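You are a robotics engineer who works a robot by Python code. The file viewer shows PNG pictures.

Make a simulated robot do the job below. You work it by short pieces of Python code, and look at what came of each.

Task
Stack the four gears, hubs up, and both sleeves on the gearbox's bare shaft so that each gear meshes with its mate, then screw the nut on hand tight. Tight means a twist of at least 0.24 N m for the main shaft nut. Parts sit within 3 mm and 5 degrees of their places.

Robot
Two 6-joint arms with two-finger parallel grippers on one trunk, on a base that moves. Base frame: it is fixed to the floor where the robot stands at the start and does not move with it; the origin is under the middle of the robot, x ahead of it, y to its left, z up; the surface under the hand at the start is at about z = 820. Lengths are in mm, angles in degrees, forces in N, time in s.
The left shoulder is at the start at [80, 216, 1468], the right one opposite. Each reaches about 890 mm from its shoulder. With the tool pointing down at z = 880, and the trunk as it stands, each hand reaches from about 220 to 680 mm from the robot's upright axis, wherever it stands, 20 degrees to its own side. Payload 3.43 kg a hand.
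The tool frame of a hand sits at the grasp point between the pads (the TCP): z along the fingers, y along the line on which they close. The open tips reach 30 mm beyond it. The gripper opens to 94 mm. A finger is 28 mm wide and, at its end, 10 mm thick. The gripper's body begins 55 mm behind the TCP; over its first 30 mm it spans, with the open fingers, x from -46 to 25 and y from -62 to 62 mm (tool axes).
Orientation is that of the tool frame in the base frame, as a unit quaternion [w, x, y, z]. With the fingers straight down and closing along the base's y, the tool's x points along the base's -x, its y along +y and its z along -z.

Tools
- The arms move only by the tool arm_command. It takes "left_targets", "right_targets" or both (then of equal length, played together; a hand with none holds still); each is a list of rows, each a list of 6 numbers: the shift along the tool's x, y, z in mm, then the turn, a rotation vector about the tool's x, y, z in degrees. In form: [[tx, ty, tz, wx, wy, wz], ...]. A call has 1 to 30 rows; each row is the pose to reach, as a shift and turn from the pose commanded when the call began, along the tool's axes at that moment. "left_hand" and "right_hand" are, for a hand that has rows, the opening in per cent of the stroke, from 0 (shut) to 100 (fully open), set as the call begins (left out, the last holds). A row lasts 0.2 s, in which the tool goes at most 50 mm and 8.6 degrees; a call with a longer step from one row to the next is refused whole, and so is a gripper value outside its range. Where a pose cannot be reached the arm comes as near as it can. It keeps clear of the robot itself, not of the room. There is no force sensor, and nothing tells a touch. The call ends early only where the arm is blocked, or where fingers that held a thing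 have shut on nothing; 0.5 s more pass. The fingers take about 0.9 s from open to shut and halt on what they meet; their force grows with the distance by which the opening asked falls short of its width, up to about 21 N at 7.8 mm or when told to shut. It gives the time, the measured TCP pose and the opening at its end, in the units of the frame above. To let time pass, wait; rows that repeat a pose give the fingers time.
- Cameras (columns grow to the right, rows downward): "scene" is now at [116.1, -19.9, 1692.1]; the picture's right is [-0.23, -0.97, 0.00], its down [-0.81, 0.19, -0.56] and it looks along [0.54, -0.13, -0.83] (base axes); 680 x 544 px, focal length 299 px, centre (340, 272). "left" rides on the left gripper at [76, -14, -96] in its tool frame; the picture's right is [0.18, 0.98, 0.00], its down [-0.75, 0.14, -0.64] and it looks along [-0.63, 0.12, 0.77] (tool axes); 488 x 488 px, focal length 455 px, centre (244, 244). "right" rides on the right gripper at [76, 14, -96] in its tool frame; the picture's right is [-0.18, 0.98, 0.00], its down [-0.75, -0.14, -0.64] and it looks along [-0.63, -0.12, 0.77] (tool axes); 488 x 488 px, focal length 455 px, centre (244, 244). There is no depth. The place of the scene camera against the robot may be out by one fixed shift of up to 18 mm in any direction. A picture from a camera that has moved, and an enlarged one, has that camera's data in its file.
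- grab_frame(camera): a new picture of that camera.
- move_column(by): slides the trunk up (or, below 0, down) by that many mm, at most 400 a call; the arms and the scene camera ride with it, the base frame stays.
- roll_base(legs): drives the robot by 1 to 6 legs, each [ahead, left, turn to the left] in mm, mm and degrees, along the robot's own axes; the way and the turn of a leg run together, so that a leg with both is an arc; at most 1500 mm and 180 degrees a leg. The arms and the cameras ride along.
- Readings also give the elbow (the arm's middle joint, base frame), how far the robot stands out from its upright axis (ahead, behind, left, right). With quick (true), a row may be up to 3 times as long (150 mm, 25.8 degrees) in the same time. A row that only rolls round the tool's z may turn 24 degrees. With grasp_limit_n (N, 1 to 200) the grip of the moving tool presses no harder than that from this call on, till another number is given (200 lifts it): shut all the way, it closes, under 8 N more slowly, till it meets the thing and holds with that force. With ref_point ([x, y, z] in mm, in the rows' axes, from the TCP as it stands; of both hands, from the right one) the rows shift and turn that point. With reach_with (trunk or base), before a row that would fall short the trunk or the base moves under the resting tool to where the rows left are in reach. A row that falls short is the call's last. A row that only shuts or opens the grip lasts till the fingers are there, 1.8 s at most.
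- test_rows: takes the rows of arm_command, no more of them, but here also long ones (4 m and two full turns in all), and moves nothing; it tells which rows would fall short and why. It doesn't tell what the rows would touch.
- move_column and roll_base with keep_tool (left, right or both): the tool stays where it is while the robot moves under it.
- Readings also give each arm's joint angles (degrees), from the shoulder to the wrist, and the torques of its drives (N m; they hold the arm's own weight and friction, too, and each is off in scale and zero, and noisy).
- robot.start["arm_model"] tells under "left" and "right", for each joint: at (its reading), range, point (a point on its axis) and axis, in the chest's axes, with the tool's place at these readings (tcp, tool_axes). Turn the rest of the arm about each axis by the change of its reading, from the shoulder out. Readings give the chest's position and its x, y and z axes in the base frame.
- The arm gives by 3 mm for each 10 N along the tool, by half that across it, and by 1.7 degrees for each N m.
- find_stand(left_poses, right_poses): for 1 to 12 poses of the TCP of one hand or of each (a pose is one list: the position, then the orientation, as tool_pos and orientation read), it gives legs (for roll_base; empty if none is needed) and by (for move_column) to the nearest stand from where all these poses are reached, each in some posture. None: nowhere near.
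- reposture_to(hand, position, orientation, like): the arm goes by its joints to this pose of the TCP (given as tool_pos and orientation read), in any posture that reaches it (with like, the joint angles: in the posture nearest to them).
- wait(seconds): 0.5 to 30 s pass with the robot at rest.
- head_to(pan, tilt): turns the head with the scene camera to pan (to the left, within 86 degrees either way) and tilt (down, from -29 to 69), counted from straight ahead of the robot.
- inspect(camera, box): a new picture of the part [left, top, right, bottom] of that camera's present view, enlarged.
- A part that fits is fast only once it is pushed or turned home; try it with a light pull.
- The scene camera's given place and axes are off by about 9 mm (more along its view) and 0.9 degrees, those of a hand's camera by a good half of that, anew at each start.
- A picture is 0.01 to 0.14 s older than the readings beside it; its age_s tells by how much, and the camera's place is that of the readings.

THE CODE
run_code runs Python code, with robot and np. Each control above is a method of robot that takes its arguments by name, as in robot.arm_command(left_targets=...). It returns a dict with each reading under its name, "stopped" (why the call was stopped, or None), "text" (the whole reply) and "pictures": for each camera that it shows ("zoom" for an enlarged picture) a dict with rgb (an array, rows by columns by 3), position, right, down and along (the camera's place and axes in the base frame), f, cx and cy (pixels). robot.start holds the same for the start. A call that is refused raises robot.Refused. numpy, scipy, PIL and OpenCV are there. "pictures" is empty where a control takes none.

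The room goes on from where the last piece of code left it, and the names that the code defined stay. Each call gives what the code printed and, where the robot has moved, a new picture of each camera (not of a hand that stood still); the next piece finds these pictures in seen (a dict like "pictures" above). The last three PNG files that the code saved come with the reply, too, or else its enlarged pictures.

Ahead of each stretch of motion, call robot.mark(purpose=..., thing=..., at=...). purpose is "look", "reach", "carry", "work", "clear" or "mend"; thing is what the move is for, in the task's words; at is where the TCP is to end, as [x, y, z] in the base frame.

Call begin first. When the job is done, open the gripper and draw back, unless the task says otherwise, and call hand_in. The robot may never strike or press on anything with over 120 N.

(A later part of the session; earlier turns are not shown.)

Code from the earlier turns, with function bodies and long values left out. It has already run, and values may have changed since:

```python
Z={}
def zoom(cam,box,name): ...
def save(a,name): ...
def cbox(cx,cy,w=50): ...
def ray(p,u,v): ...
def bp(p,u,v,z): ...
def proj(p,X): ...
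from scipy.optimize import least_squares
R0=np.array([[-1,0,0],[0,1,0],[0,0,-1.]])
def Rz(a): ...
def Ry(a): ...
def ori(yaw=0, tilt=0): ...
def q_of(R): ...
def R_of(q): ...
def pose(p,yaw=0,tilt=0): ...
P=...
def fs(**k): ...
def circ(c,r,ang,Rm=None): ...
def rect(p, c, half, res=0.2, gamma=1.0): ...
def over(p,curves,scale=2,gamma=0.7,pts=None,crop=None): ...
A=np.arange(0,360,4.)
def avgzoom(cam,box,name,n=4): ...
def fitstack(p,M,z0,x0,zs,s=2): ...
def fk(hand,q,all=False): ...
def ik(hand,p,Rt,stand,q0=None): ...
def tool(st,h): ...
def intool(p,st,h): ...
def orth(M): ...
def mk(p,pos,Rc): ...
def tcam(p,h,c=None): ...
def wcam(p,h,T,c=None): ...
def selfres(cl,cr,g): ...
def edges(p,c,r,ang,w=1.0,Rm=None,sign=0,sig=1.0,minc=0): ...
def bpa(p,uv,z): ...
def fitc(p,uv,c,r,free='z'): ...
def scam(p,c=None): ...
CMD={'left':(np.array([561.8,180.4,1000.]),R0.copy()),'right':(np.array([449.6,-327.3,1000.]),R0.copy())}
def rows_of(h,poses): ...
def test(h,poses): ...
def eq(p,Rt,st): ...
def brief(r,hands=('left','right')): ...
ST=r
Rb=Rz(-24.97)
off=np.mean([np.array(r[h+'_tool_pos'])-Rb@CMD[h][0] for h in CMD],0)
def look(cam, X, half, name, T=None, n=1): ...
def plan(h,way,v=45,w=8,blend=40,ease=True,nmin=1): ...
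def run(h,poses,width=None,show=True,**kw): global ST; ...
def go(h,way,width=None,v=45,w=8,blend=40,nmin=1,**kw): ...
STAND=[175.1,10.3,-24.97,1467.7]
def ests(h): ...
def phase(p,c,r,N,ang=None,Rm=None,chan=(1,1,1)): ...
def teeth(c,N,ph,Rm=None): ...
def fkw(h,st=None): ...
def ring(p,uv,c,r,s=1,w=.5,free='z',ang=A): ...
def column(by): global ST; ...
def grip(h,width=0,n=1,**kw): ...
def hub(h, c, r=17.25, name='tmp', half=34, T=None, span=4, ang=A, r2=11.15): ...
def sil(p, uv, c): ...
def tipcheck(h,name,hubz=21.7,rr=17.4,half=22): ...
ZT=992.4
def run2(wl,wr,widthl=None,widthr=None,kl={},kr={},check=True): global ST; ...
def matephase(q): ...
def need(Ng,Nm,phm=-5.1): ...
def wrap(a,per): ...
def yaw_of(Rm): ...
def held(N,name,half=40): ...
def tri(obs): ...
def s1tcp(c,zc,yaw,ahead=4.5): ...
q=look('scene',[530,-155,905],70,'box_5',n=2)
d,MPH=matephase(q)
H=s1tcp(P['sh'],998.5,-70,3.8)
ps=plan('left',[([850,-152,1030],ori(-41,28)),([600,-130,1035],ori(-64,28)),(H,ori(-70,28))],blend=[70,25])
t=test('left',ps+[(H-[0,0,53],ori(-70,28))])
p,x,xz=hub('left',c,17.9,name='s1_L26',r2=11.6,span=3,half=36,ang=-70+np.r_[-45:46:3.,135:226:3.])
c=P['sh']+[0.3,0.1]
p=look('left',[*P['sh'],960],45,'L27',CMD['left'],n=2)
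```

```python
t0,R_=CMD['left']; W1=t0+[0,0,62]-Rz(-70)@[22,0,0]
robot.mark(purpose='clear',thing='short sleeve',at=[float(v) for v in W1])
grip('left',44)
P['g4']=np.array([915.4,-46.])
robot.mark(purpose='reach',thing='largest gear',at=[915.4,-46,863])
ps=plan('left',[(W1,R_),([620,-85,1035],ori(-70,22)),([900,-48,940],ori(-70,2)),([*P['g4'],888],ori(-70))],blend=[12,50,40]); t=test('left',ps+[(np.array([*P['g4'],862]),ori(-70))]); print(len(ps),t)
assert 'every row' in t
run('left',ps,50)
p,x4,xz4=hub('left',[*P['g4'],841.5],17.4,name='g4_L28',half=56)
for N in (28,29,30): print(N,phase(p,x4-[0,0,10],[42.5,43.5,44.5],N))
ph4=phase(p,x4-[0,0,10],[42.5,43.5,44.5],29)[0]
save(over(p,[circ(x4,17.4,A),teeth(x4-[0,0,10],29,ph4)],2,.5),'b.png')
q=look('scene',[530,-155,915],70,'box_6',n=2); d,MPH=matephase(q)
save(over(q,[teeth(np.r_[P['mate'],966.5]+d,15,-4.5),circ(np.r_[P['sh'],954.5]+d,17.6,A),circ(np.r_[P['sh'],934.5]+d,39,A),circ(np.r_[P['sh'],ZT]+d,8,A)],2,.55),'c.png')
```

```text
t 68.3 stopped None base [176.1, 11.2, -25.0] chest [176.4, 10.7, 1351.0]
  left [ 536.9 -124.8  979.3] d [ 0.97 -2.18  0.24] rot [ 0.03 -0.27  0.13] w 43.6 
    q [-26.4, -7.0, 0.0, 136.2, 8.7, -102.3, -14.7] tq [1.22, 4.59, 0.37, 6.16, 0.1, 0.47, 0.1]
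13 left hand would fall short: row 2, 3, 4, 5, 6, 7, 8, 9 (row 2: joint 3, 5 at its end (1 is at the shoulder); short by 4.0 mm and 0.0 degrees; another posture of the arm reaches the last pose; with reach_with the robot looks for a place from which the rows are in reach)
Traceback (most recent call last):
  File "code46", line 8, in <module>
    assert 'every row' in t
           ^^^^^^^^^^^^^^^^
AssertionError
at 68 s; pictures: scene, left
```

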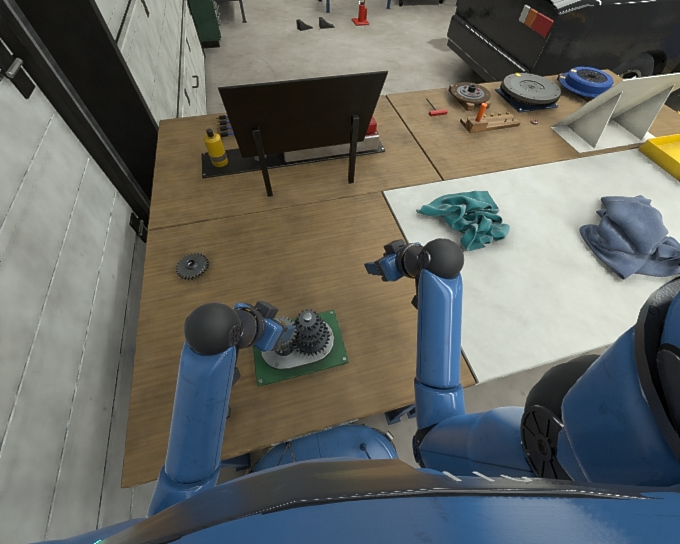

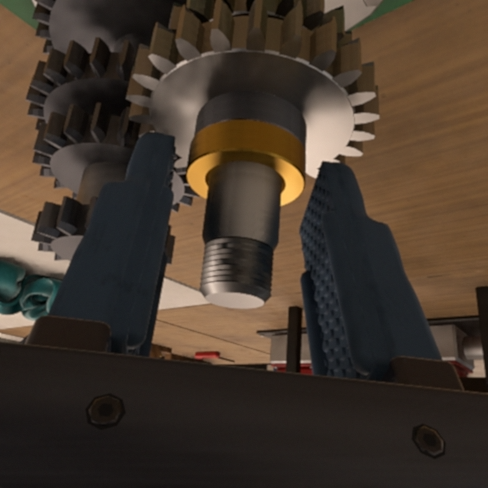

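```python
ps=plan('left',[(t0+[0,0,55.5],R_),([625,-104,1030],ori(-56,27)),([790,-70,965],ori(-50,14)),([905,-47,918],ori(-55,1)),([*P['g4'],886],ori(-55))],blend=[4,40,40,16])
# make sure a row stands at the top of the lift
top=(t0+[0,0,55.5],R_); sv=CMD['left']; CMD['left']=top
rest=plan('left',[([625,-104,1030],ori(-56,27)),([790,-70,965],ori(-50,14)),([905,-47,918],ori(-55,1)),([*P['g4'],886],ori(-55))],blend=[40,40,16]); CMD['left']=sv
ps=[(t0+[0,0,18],R_),(t0+[0,0,42],R_),top]+rest
t=test('left',ps+[(np.array([*P['g4'],862]),ori(-55))]); print(len(ps),t)
for p_,Rr in ps: print(p_,*ik('left',p_,Rr,STAND)[:2])
assert 'every row' in t
run('left',ps,50)
p,x4,xz4=hub('left',[*P['g4'],841.5],17.4,name='g4_L28',half=56)
for N in (28,29,30): print(N,phase(p,x4-[0,0,10],[42.5,43.5,44.5],N))
ph4=phase(p,x4-[0,0,10],[42.5,43.5,44.5],29)[0]
save(over(p,[circ(x4,17.4,A),teeth(x4-[0,0,10],29,ph4)],2,.5),'b.png')
q=look('scene',[530,-155,915],70,'box_6',n=2); d,MPH=matephase(q)
save(over(q,[teeth(np.r_[P['mate'],966.5]+d,15,-4.5),circ(np.r_[P['sh'],954.5]+d,17.6,A),circ(np.r_[P['sh'],934.5]+d,39,A),circ(np.r_[P['sh'],ZT]+d,8,A)],2,.55),'c.png')
```

```text
14 every row is in reach
[ 535.93 -122.62  997.06] [ -26.17   -4.96    0.    138.15    9.1  -106.3   -14.21] 0.0
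[ 535.93 -122.62 1021.06] [ -26.16   -1.97    0.    140.53    9.4  -111.6   -13.3 ] 0.0
[ 535.93 -122.62 1034.56] [ -26.16   -0.1     0.    141.75    9.62 -114.65  -12.74] 0.0
[ 557.8  -118.05 1033.44] [ -23.16    1.16    0.    140.08    9.33 -114.45  -12.53] 0.0
[ 601.5  -108.92 1030.69] [ -17.81    3.99    0.    136.11    8.45 -113.65  -11.8 ] 0.0
[ 644.34 -100.02 1021.64] [ -12.93    7.26    0.    130.29    8.16 -112.79  -12.63] 0.0
[ 685.44  -91.54 1006.19] [  -8.67   11.23    0.    122.37    8.27 -112.45  -15.54] 0.0
[726.33 -83.12 990.08] [  -5.2    15.44    0.    113.62    7.73 -111.25  -18.18] 0.0
[767.2  -74.71 973.96] [  -2.36   20.11    0.    103.87    6.66 -109.41  -20.45] 0.0
[808.01 -66.41 957.61] [   0.02   25.73    0.     92.31    5.32 -107.23  -23.81] 0.0
[848.74 -58.25 940.99] [   1.95   32.63    0.     78.05    3.61 -104.19  -28.46] 0.0
[889.46 -50.11 924.35] [  3.5   41.31   0.    59.79   1.46 -98.77 -32.61] 0.0
[910.56 -46.47 900.89] [  4.15  47.66   0.    43.71   0.26 -91.   -34.17] 0.0
[915.4 -46.  886. ] [  4.26  50.3    0.    35.88  -0.   -86.2  -34.29] 0.0
t 71.6 stopped None base [176.1, 11.2, -25.0] chest [176.2, 10.8, 1351.1]
  left [916.5 -46.2 884.7] d [ 1.1 -0.2 -1.3] rot [-0.05  0.15  0.08] w 49.8 
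    q [4.4, 50.5, 0.0, 35.5, 0.1, -86.1, -34.4] tq [1.09, 21.99, 0.36, 6.14, 0.04, 0.01, 0.13]
  grid [916.6 -45.6 841.5] free z [916.49 -45.58 841.77] 0.073 fixed z [916.6  -45.69  17.43] bore [916.53 -45.78  11.04] 0.052
28 (np.float64(-0.9813498063274823), np.float64(3.2954329890022267))
29 (np.float64(3.7572398109967695), np.float64(6.56375871752805))
30 (np.float64(-3.734056023455112), np.float64(2.8166893606833936))
scene shift [-1.   0.4  0. ] mate phases [-5.01 -4.85 -4.94 -4.05]
at 72 s; pictures: scene, left, b.png, c.png
```

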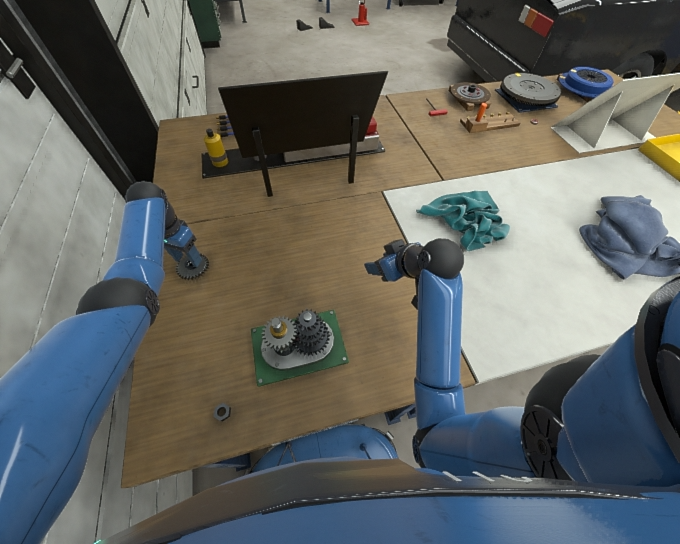

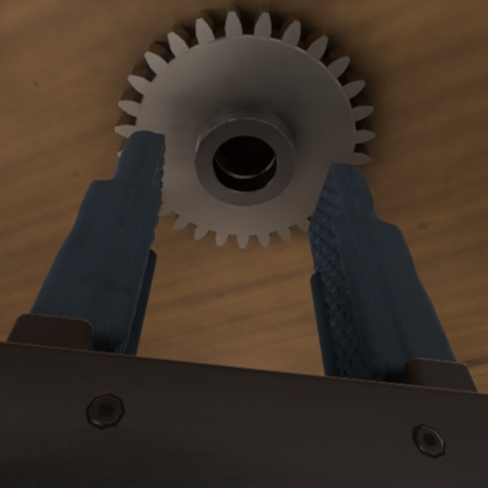

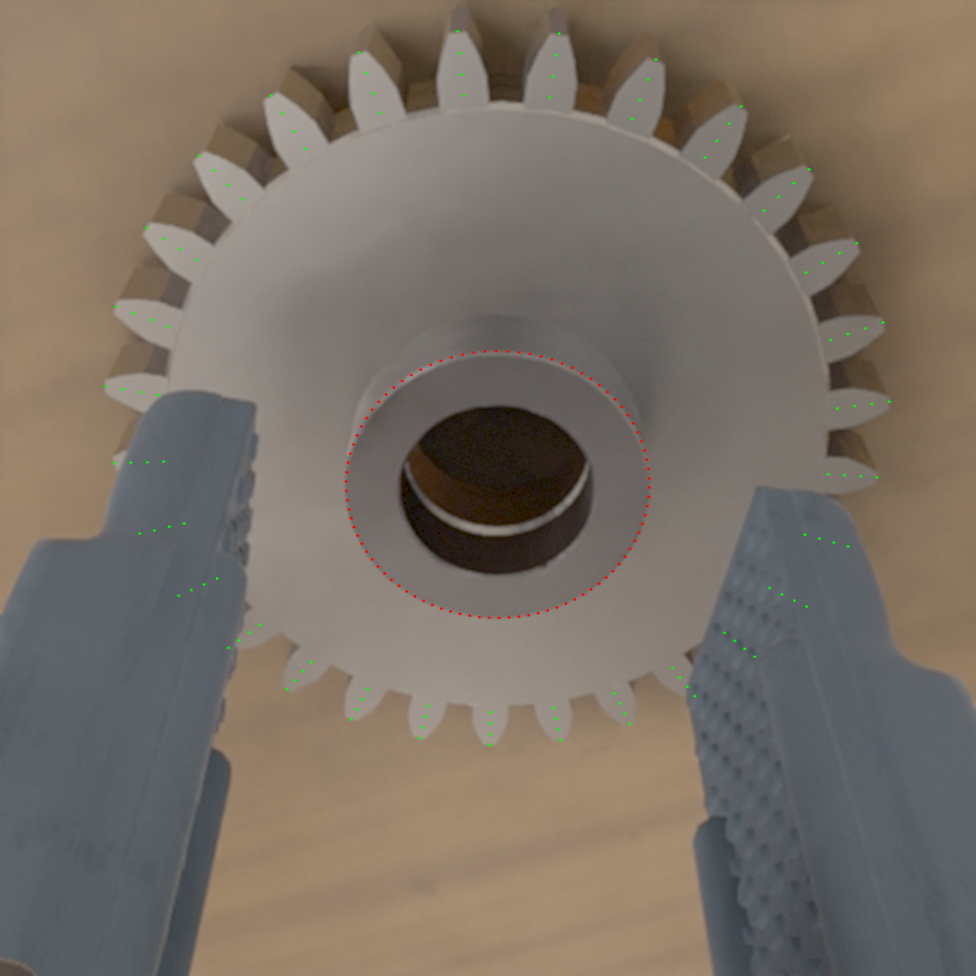

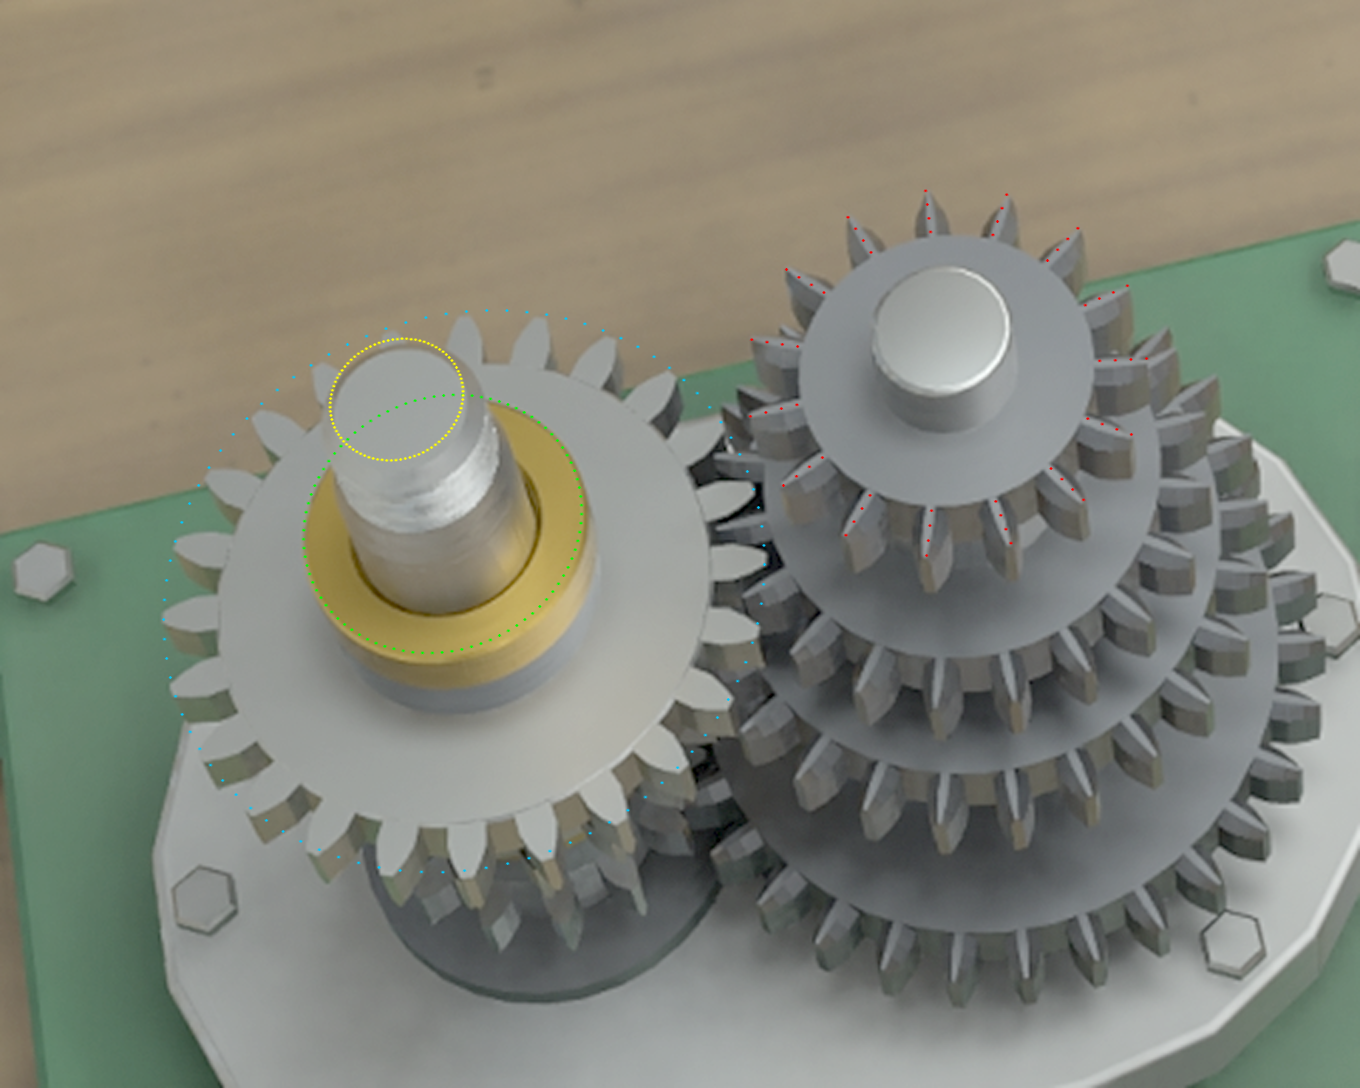

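```python
P['g4']=np.array([916.5,-45.6]); ZT=992.
go('left',[([*P['g4'],862.9],ori(-55))],v=16)
grip('left',26); assert 32<ST['left_width']<36
pp,xz,ph=held(29,'g4_L29',54); assert np.linalg.norm((xz-CMD['left'][0])[:2])<1.8
Y4=-58+wrap(-55+need(29,15,-5.)-ph4+58,360/29); print(need(29,15,-5.),ph4,Y4)
robot.mark(purpose='carry',thing='largest gear',at=[537.8,-128,998])
column(155)
pp,xz,ph=held(29,'g4_L30',54); o4=Rz(Y4+55)@(xz-CMD['left'][0]); assert 32<ST['left_width']<36 and o4[2]>-23
xy=np.array([537.7,-127.9])-o4[:2]
ps=plan('left',[([760,-80,1043],ori(-55+(Y4+55)*.4)),([*xy,1042],ori(Y4))],blend=60); print(len(ps),test('left',ps))
assert 'every row' in test('left',ps)
run('left',ps); T=ests('left')
pp,xz,ph=held(29,'g4_L31',54)
save(over(pp,[circ(xz,17.4,A),teeth(xz-[0,0,10],29,need(29,15,-5.))],2,.5),'b.png')
p=tipcheck('left','L31',21.5)
```

```text
t 72.4 stopped None base [176.1, 11.2, -25.0] chest [176.7, 10.6, 1351.0]
  left [917.2 -46.  862. ] d [ 0.7 -0.4 -0.9] rot [-0.05  0.15  0.08] w 49.8 
    q [4.3, 53.9, 0.0, 24.6, 0.1, -78.5, -34.4] tq [1.39, 22.11, 0.31, 6.31, -0.02, -0.09, 0.09]
t 73.2 stopped None base [176.1, 11.2, -25.0] chest [176.6, 10.7, 1351.0]
  left [917.5 -46.  861.7] d [ 1.  -0.4 -1.2] rot [-0.05  0.15  0.08] w 34.9 
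    q [4.3, 54.1, 0.0, 24.0, 0.1, -78.1, -34.4] tq [1.16, 22.09, 0.39, 6.09, 0.05, -0.13, 0.1]
  grid [916.1 -45.  841.4] free z [915.92 -44.75 842.03] 0.038 fixed z [916.22 -45.05  17.49] bore [916.2  -45.13  11.11] 0.065
  in hand [ -0.58   0.85 -20.87] phase (np.float64(3.6692976444266723), np.float64(5.050062503128477))
3.9235400286560402 3.7572398109967695 -54.83369978234073
t 75.7 stopped None base [176.1, 11.2, -25.0] chest [176.9, 9.9, 1506.7]
  left [ 917.8  -46.4 1016.4] d [ 1.3 -0.8 -1.5] rot [-0.05  0.15  0.08] w 34.9 
    q [4.3, 53.6, 0.0, 25.1, 0.1, -78.7, -34.4] tq [1.41, 26.31, 0.42, 7.95, -0.03, -0.1, 0.11]
  right [ 516.8 -410.5 1139.6] d [ 1.8 -0.5 -2.4] rot [ 0.01 -0.1   0.03] w 47.3 
    q [12.9, -3.3, 0.0, 129.9, 19.7, -93.0, -25.9] tq [0.23, 8.29, -0.66, 6.75, 0.31, 0.61, 0.12]
[-838.0, 2.0]
  grid [916.1 -45.2 996.4] free z [916.02 -44.75 996.96] 0.043 fixed z [916.29 -45.01  17.48] bore [916.27 -45.3   11.37] 0.069
  in hand [ -0.48   0.85 -20.94] phase (np.float64(3.5003053024884503), np.float64(6.121777952797524))
11 every row is in reach
t 78.4 stopped None base [176.1, 11.2, -25.0] chest [176.5, 8.9, 1505.8]
  left [ 539.2 -127.9 1040.5] d [ 1.02  0.85 -1.5 ] rot [-0.05  0.15 -0.19] w 34.9 
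    q [-31.4, 3.1, 0.0, 111.7, 0.1, -114.8, 1.4] tq [1.54, 10.72, 0.38, 7.94, 0.08, 0.08, 0.12]
   read [ 1.02  0.85 -1.5 ] [-0.05  0.15 -0.19]
   cam [ 1.59  1.26 -1.55] [-0.06  0.11 -0.15]
   fk [-0.48  0.64 -1.16] [-0.06  0.06 -0.18]
  grid [ 537.98 -128.35 1020.5 ] free z [ 537.67 -127.94 1021.1 ] 0.033 fixed z [ 537.97 -128.23   17.49] bore [ 538.05 -128.46   11.38] 0.09
  in hand [ -0.51   0.81 -20.9 ] phase (np.float64(3.773980904320403), np.float64(6.065367185074134))
at 78 s; pictures: scene, right, left, b.png, a.png
```

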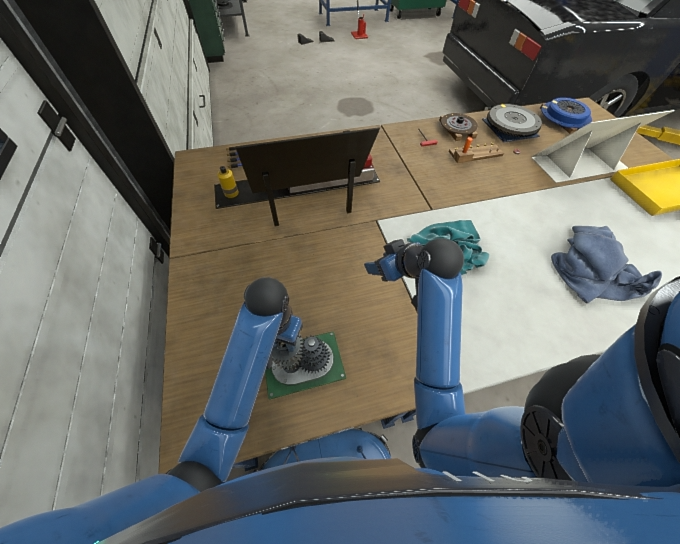

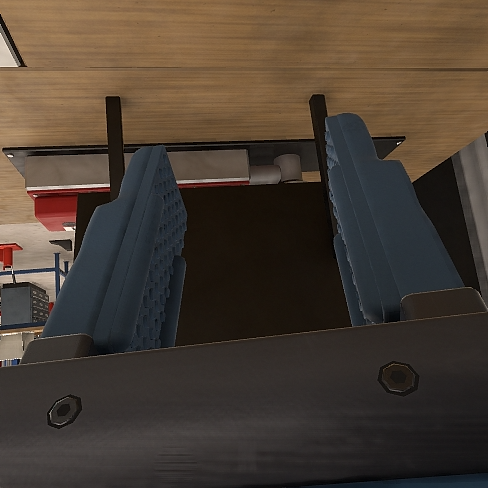

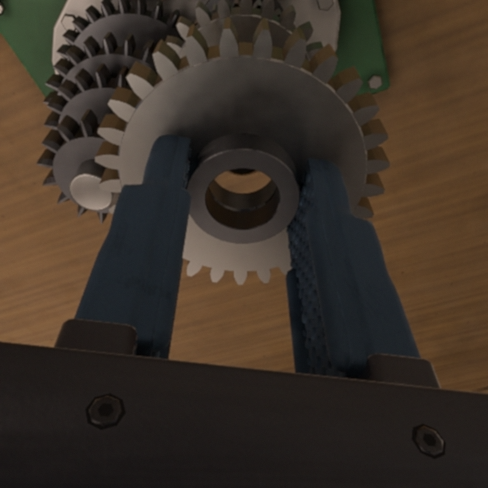

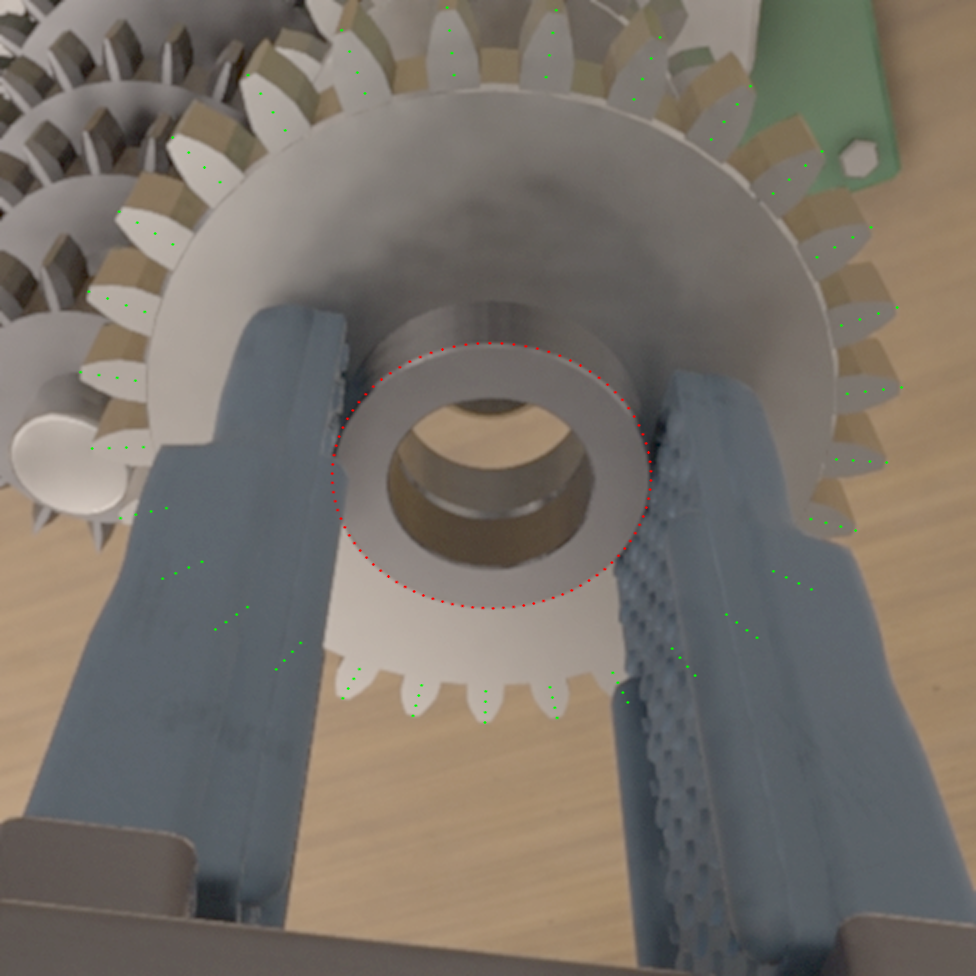

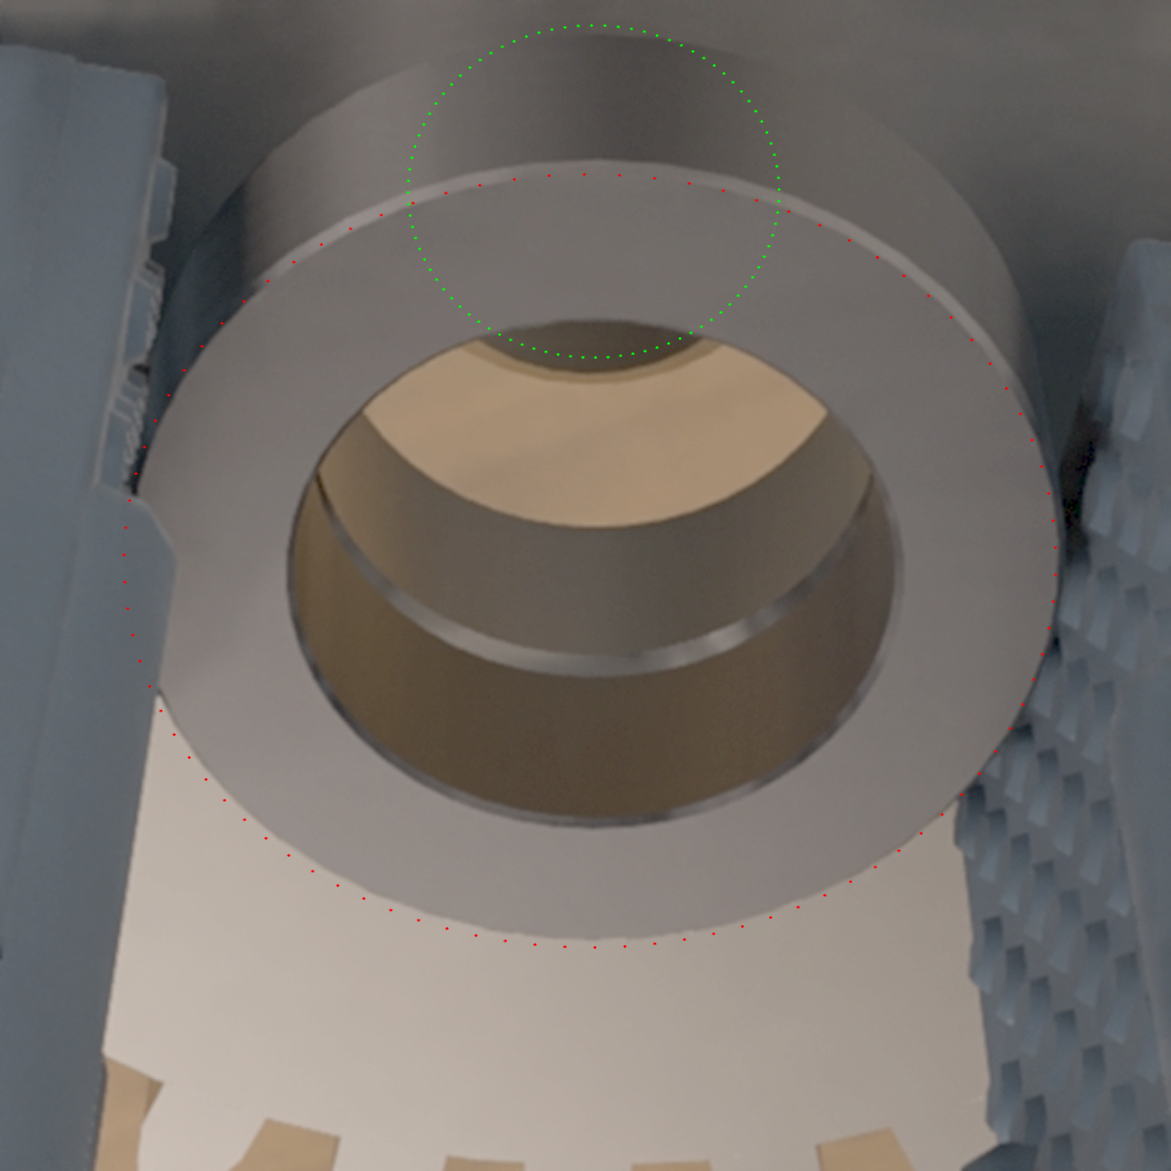

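```python
xy=xy+[0.1,-0.1]
run('left',[(np.array([*xy,z]),ori(Y4)) for z in (1039,1033,1026,1020,1014,1009,1004.5,1000.5,998.0)])
T=ests('left')
p=look('left',[*xy,972],54,'L32',CMD['left'],n=2)
x,e,E=ring(p,proj(p,circ([*P['sh'],ZT],8,A)),[*P['sh'],ZT],8,w=1.0); print('tip',x,e)
save(over(p,[circ(CMD['left'][0]+o4,17.4,A),teeth(CMD['left'][0]+o4-[0,0,10],29,3.8),circ(x,8,A),teeth([*P['mate'],966.5],15,-5.)],2.4,.5),'a.png')
q=look('scene',[*P['nut'],830],32,'nut_S',n=3); save(over(q,[],2,.6),'b.png')
```

```text
t 80.5 stopped None base [176.2, 11.2, -25.0] chest [176.8, 10.1, 1506.6]
  left [ 538.4 -129.7  999. ] d [ 0.12 -0.85  1.  ] rot [-0.05  0.15 -0.04] w 34.9 
    q [-31.4, 1.6, 0.0, 105.6, 0.1, -107.2, 1.4] tq [1.79, 11.79, 0.35, 7.45, -0.12, 0.88, 0.09]
   read [ 0.12 -0.85  1.  ] [-0.05  0.15 -0.04]
   cam [ 0.82 -0.06  1.38] [-0.15  0.16 -0.12]
   fk [ 0.   -0.16  1.23] [-0.06  0.07 -0.17]
tip [ 537.63 -127.97  991.68] 0.091
at 81 s; pictures: scene, left, a.png, b.png
```

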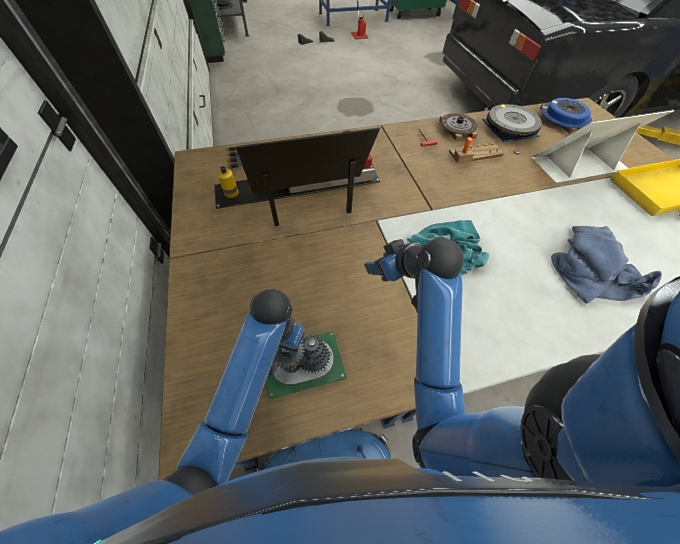

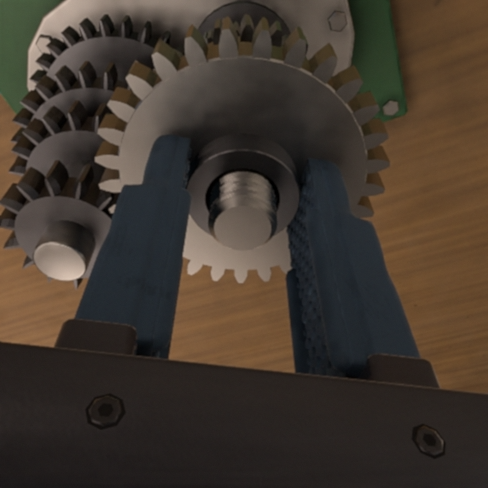

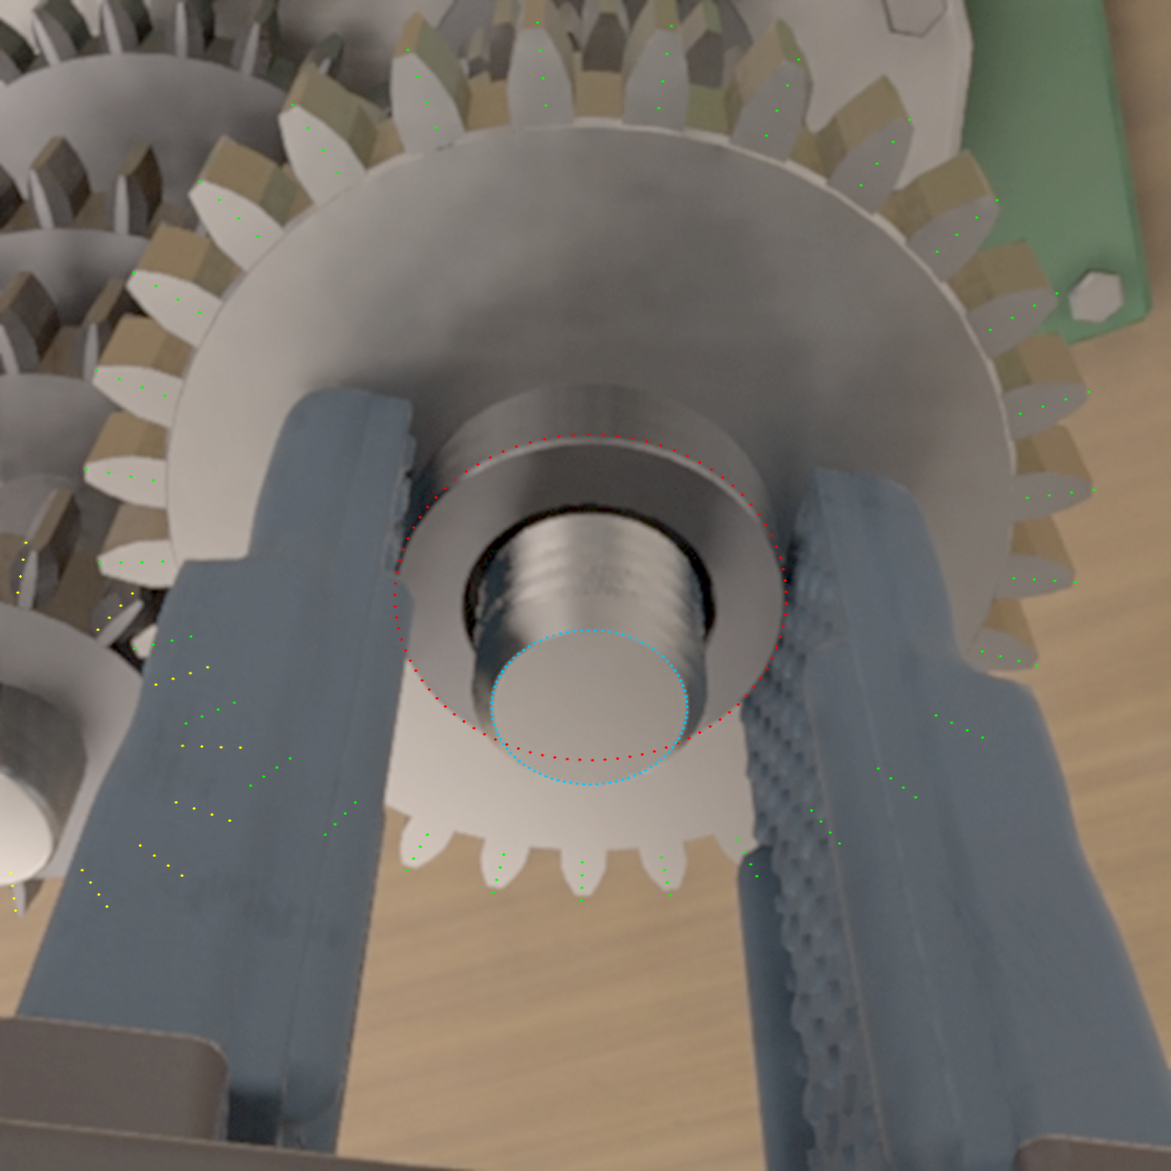

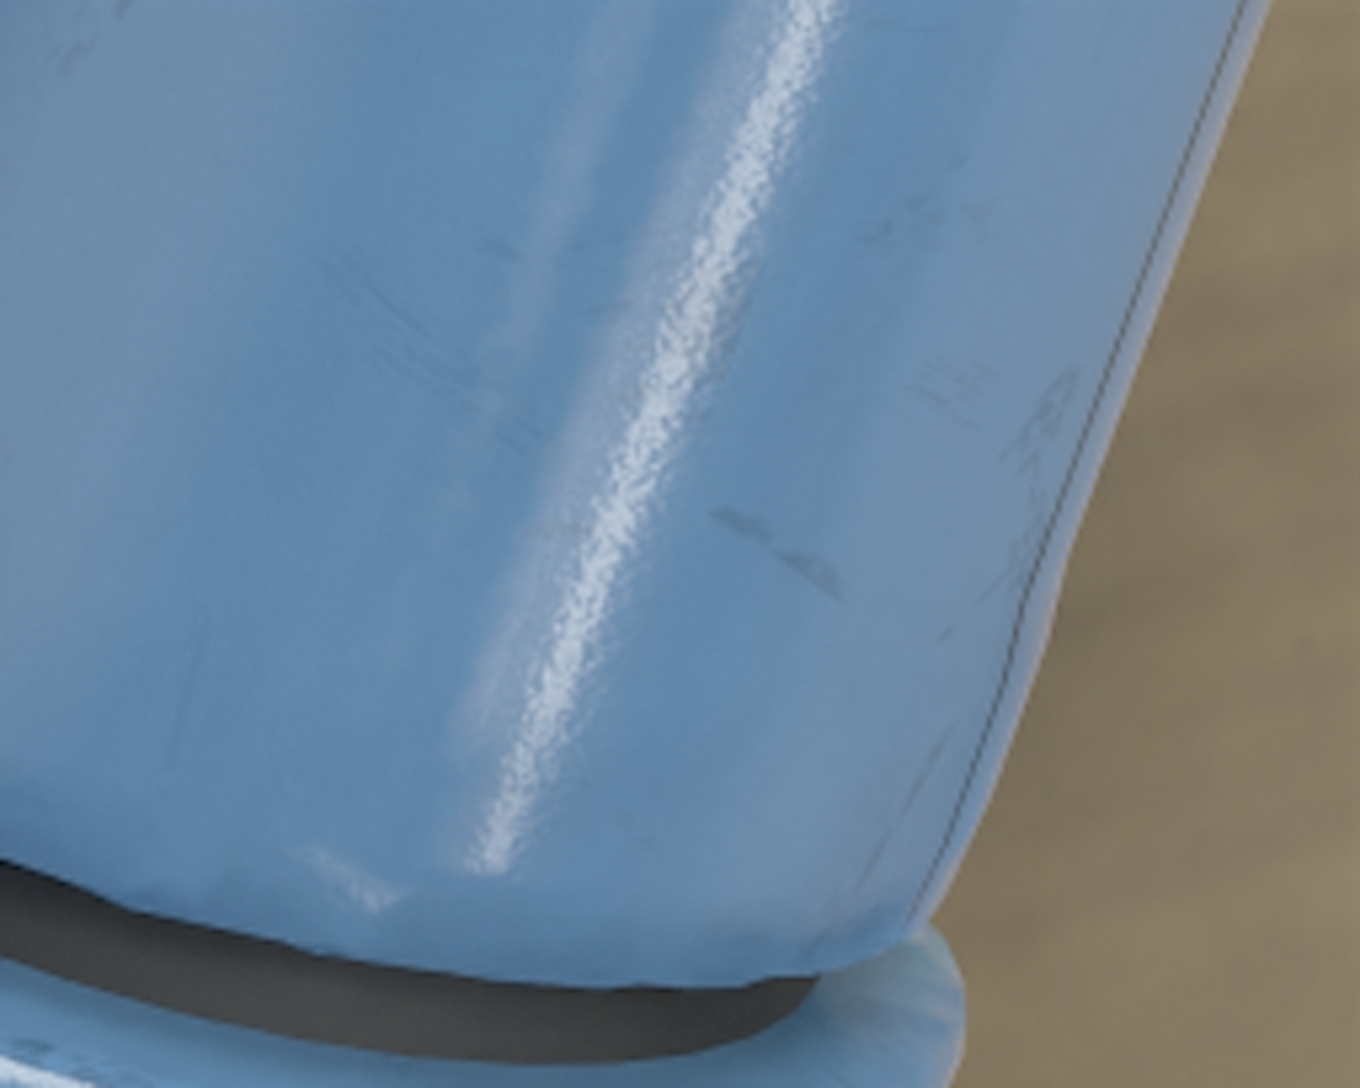

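```python
def hexang(X):
    c=X.mean(0); a=np.arctan2(X[:,1]-c[1],X[:,0]-c[0]); return c,np.degrees(np.angle(np.exp(6j*a).sum()))/6,np.linalg.norm(X-c,axis=1)
X=bpa(scam(Z['nut']),np.array([(297,736),(391,726),(442,797),(398,882),(299,895),(246,823)])-[0,544],833.5)
cn,an,rn=hexang(X); print(cn,an,rn)
YN=20+wrap(an-20,60); print(YN)
robot.mark(purpose='clear',thing='largest gear',at=[538,-128,1035])
grip('left',46)
p=look('left',[*xy,975],28,'L33',CMD['left'],n=2)
x,e,E=ring(p,proj(p,circ([*P['sh'],ZT],8,A)),[*P['sh'],ZT],8,w=1.0); print('tip',x,e)
xh,e,E=ring(p,proj(p,circ([*P['sh'],977],17.4,A)),[*P['sh'],977],17.4,w=.8,ang=Y4+np.arange(30,330,3.)); print('hub',xh,e)
save(over(p,[circ(xh,17.4,A),circ(x,8,A)],2,.5),'a.png')
P['nut']=np.array([499.8,63.2])
robot.mark(purpose='reach',thing='nut',at=[499.8,63.2,852])
ps=plan('left',[([*xy,1036],ori(Y4)),([522,-45,1030],ori(Y4+(YN-Y4)*.35)),([501,55,945],ori(YN-3)),([*P['nut'],882],ori(YN))],blend=[8,40,30]); t=test('left',ps+[(np.array([*P['nut'],851]),ori(YN))]); print(len(ps),t)
assert 'every row' in t
run('left',ps,50)
p=look('left',[*P['nut'],830],26,'nut_L34',CMD['left'],n=2); save(over(p,[circ([*P['nut'],833],17.3,an+np.arange(6)*60.)],2.4,.5),'b.png')
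q=look('scene',[532,-145,930],70,'box_7',n=2); d,MPH=matephase(q)
save(over(q,[circ(np.r_[P['sh'],976.5]+d,17.4,A),circ(np.r_[P['sh'],966.5]+d,46.5,A),circ(np.r_[P['sh'],ZT]+d,8,A)],2,.55),'c.png')
```

```text
[499.2   63.28 833.5 ] 25.2627390590295 [18.47 18.28 18.04 18.47 18.4  18.56]
25.2627390590295
t 81.9 stopped None base [176.1, 11.2, -25.0] chest [176.4, 9.8, 1507.0]
  left [ 538.7 -130.1  998.6] d [ 0.42 -1.25  0.6 ] rot [-0.1   0.05 -0.19] w 45.7 
    q [-31.3, 1.6, 0.0, 105.5, 0.1, -107.1, 1.3] tq [1.87, 7.81, 0.35, 6.47, -0.06, -0.03, 0.06]
tip [ 537.53 -127.92  991.69] 0.048
hub [ 538.   -128.4   976.52] 0.087
14 every row is in reach
t 85.2 stopped None base [176.1, 11.2, -25.0] chest [176.3, 9.9, 1507.0]
  left [501.7  63.2 882. ] d [1.9 0.  0. ] rot [0.06 0.25 0.28] w 49.8 
    q [-8.7, -24.4, 0.0, 107.7, 0.1, -83.4, 59.1] tq [0.93, -1.1, 0.39, 6.55, -0.05, -0.06, 0.13]
scene shift [-1.   0.6  0. ] mate phases [-4.25 -3.82 -4.04 -3.95]
at 85 s; pictures: scene, left, a.png, b.png, c.png
```

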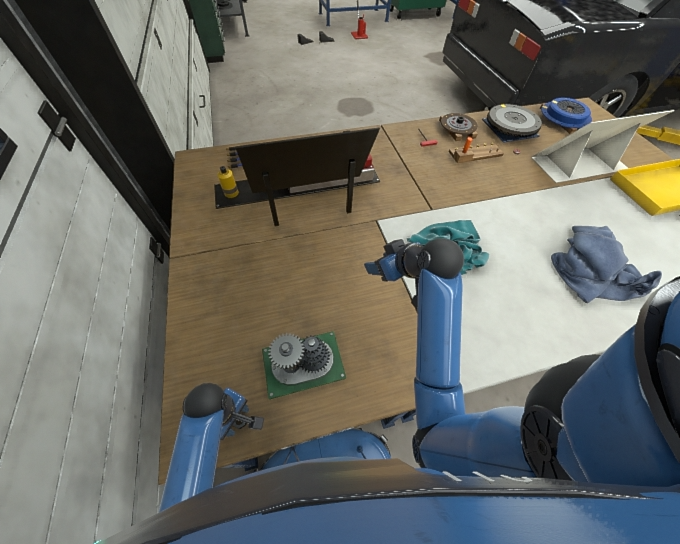

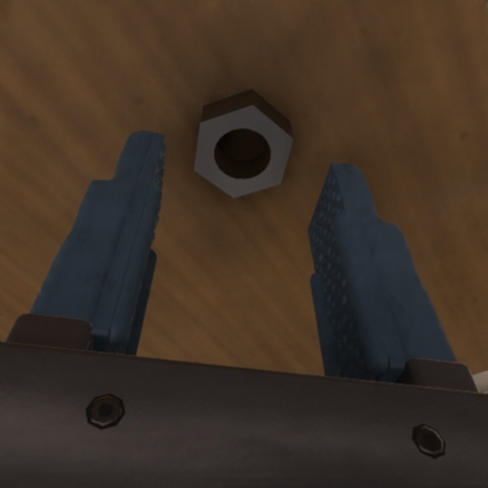

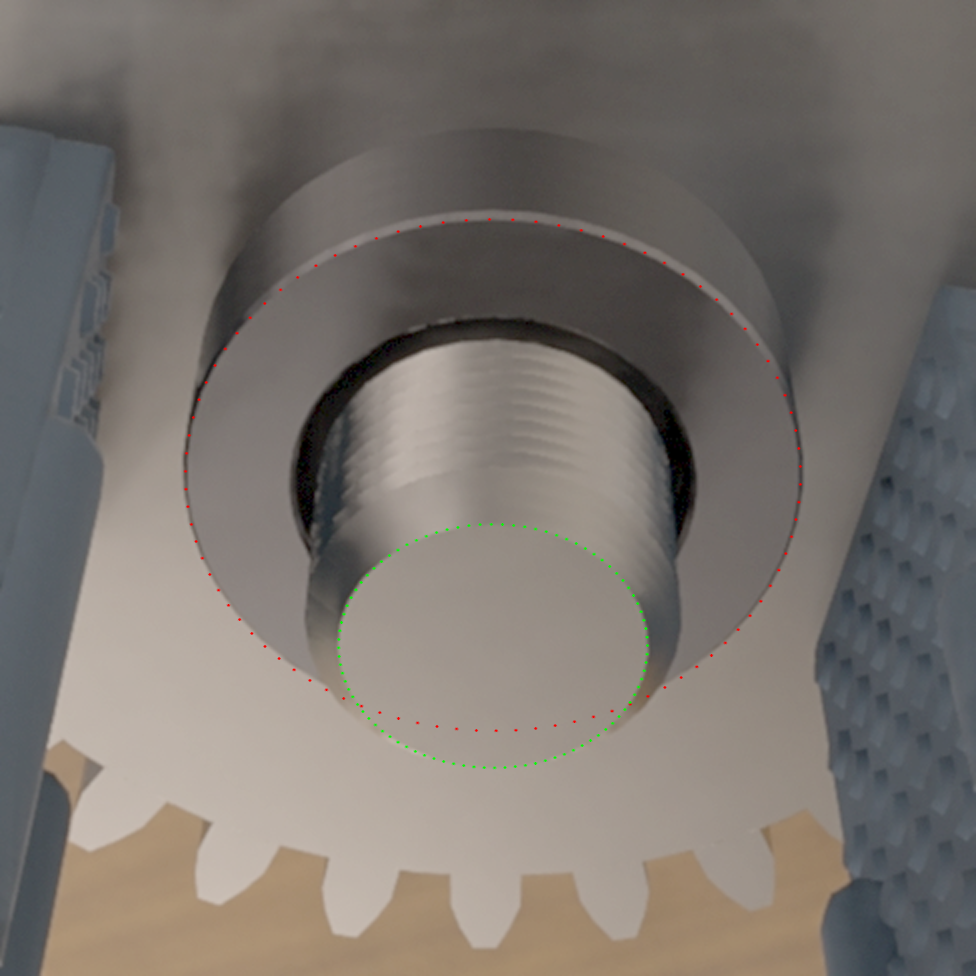

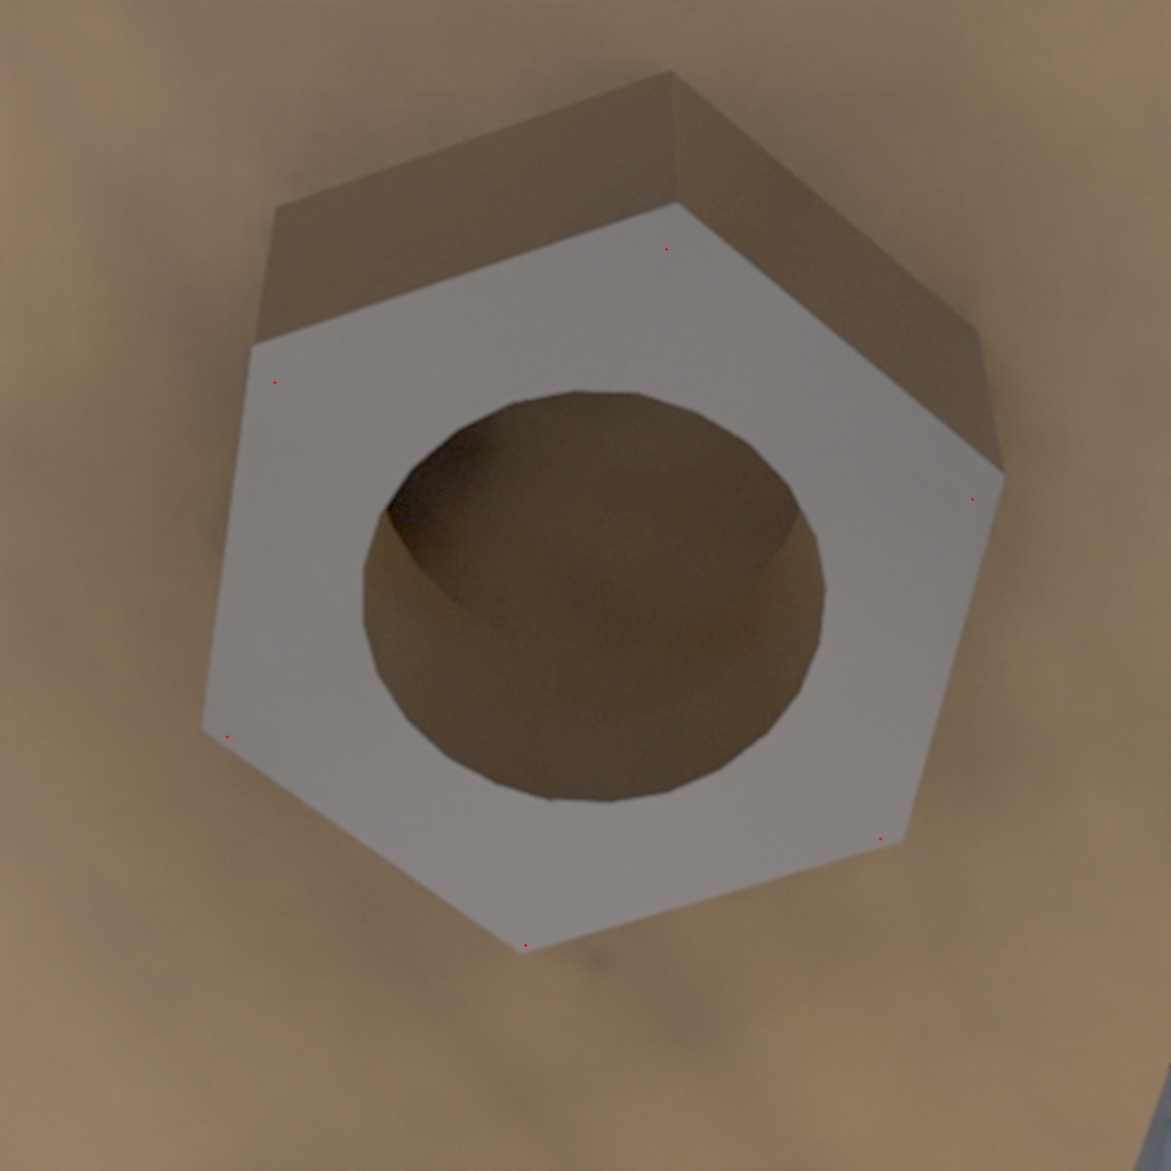

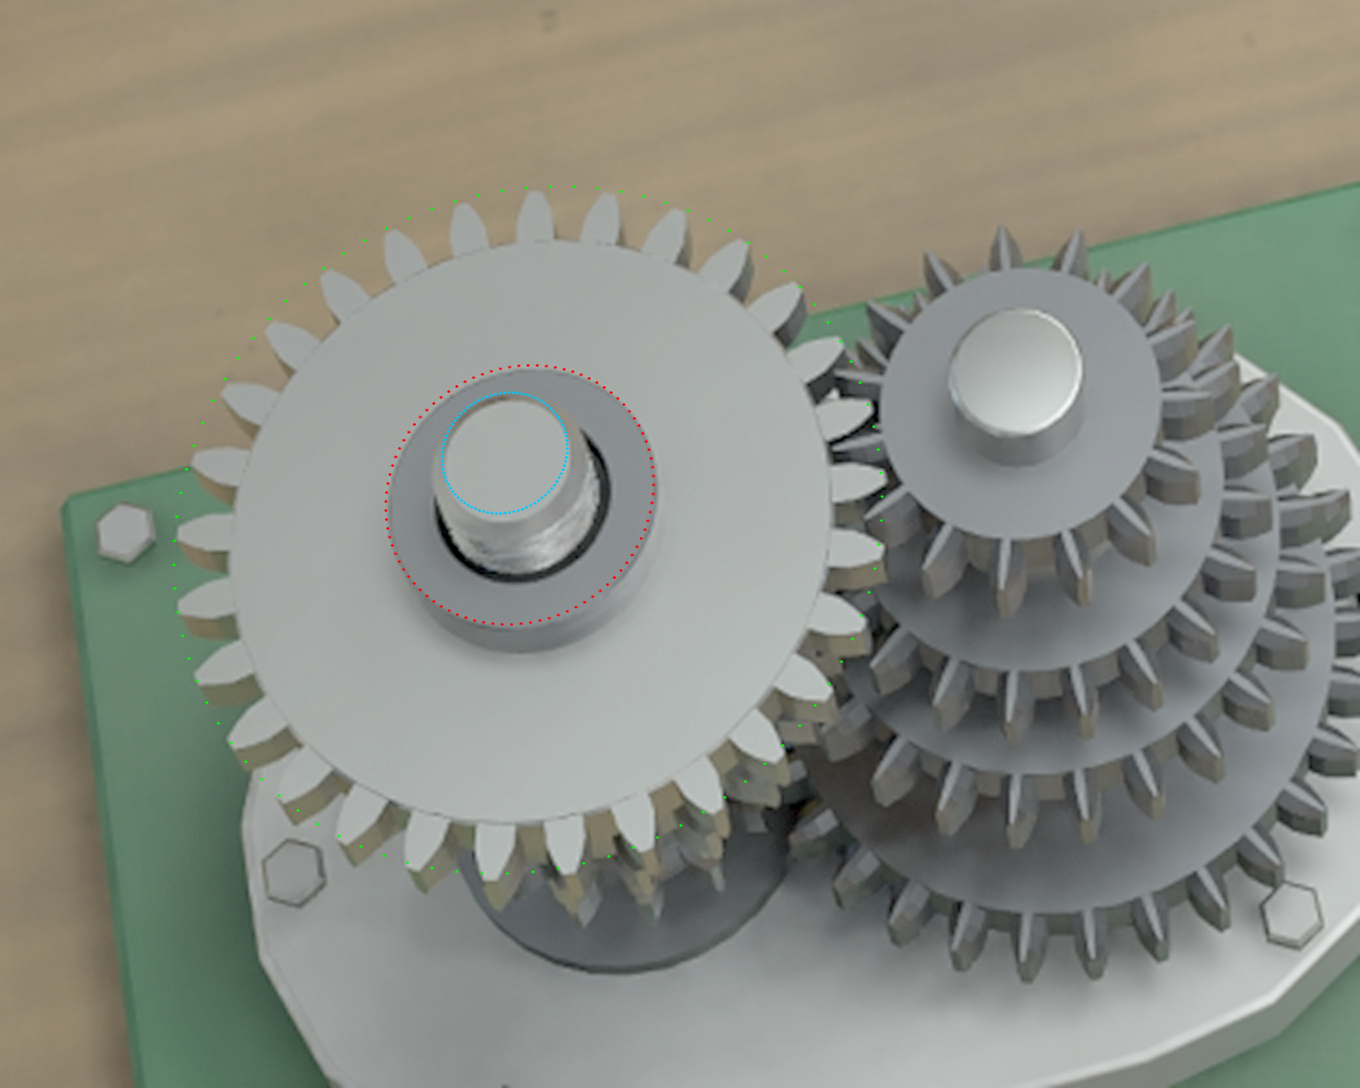

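```python
p=wcam(Z['nut_L34'],'left',CMD['left'])
V=np.array([(677,202),(1004,476),(903,842),(522,954),(202,729),(252,346)])/2.4
xn,e=fitc(p,V,[*P['nut'],833],18.475); print(xn,e,hexang(bpa(p,V,xn[2])))
VB=np.array([(671,70),(979,331),(275,208)])/2.4
g=least_squares(lambda z:np.linalg.norm(bpa(p,VB,z[0])[:,:2]-xn[:2],axis=1)-18.475,[820]); print('bottom',g.x,g.fun)
print('bore',np.linalg.norm(bpa(p,np.array([(362,590),(826,590),(605,390),(590,802)])/2.4,xn[2])[:,:2]-xn[:2],axis=1))
T=ests('left')
ps=[(np.array([500,55,1000.]),ori(60)),(np.array([*P['sh'],1028]),ori(112))]+[(np.array([*P['sh'],1018]),ori(y)) for y in np.arange(112,-227,-24.1)]
print(len(ps),test('left',ps))
print(test('left',ps[:2]+[(np.array([*P['sh'],1007]),ori(y)) for y in np.arange(113,-227,-24.2)]))
```

```text
[498.79  62.59 833.77] 0.022 (array([498.79,  62.59, 833.77]), np.float64(25.045136435170804), array([18.5 , 18.43, 18.51, 18.47, 18.45, 18.5 ]))
bottom [819.78] [-0.    0.01  0.  ]
bore [10.03 10.09 10.07  9.93]
   read [1.9 0.  0. ] [0.06 0.25 0.28]
   cam [ 0.83 -1.6   0.33] [-0.02  0.05  0.18]
   fk [0.52 0.6  1.14] [-0.03  0.12  0.18]
17 left hand would fall short: row 15, 16, 17 (row 15: joint 6 at its end (1 is at the shoulder); short by 1.0 mm and 67.0 degrees; another posture of the arm reaches the last pose; with reach_with the robot looks for a place from which the rows are in reach)
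left hand would fall short: row 15, 16, 17 (row 15: joint 6 at its end (1 is at the shoulder); short by 1.0 mm and 67.0 degrees; another posture of the arm reaches the last pose; with reach_with the robot looks for a place from which the rows are in reach)
at 85 s; pictures: scene
```

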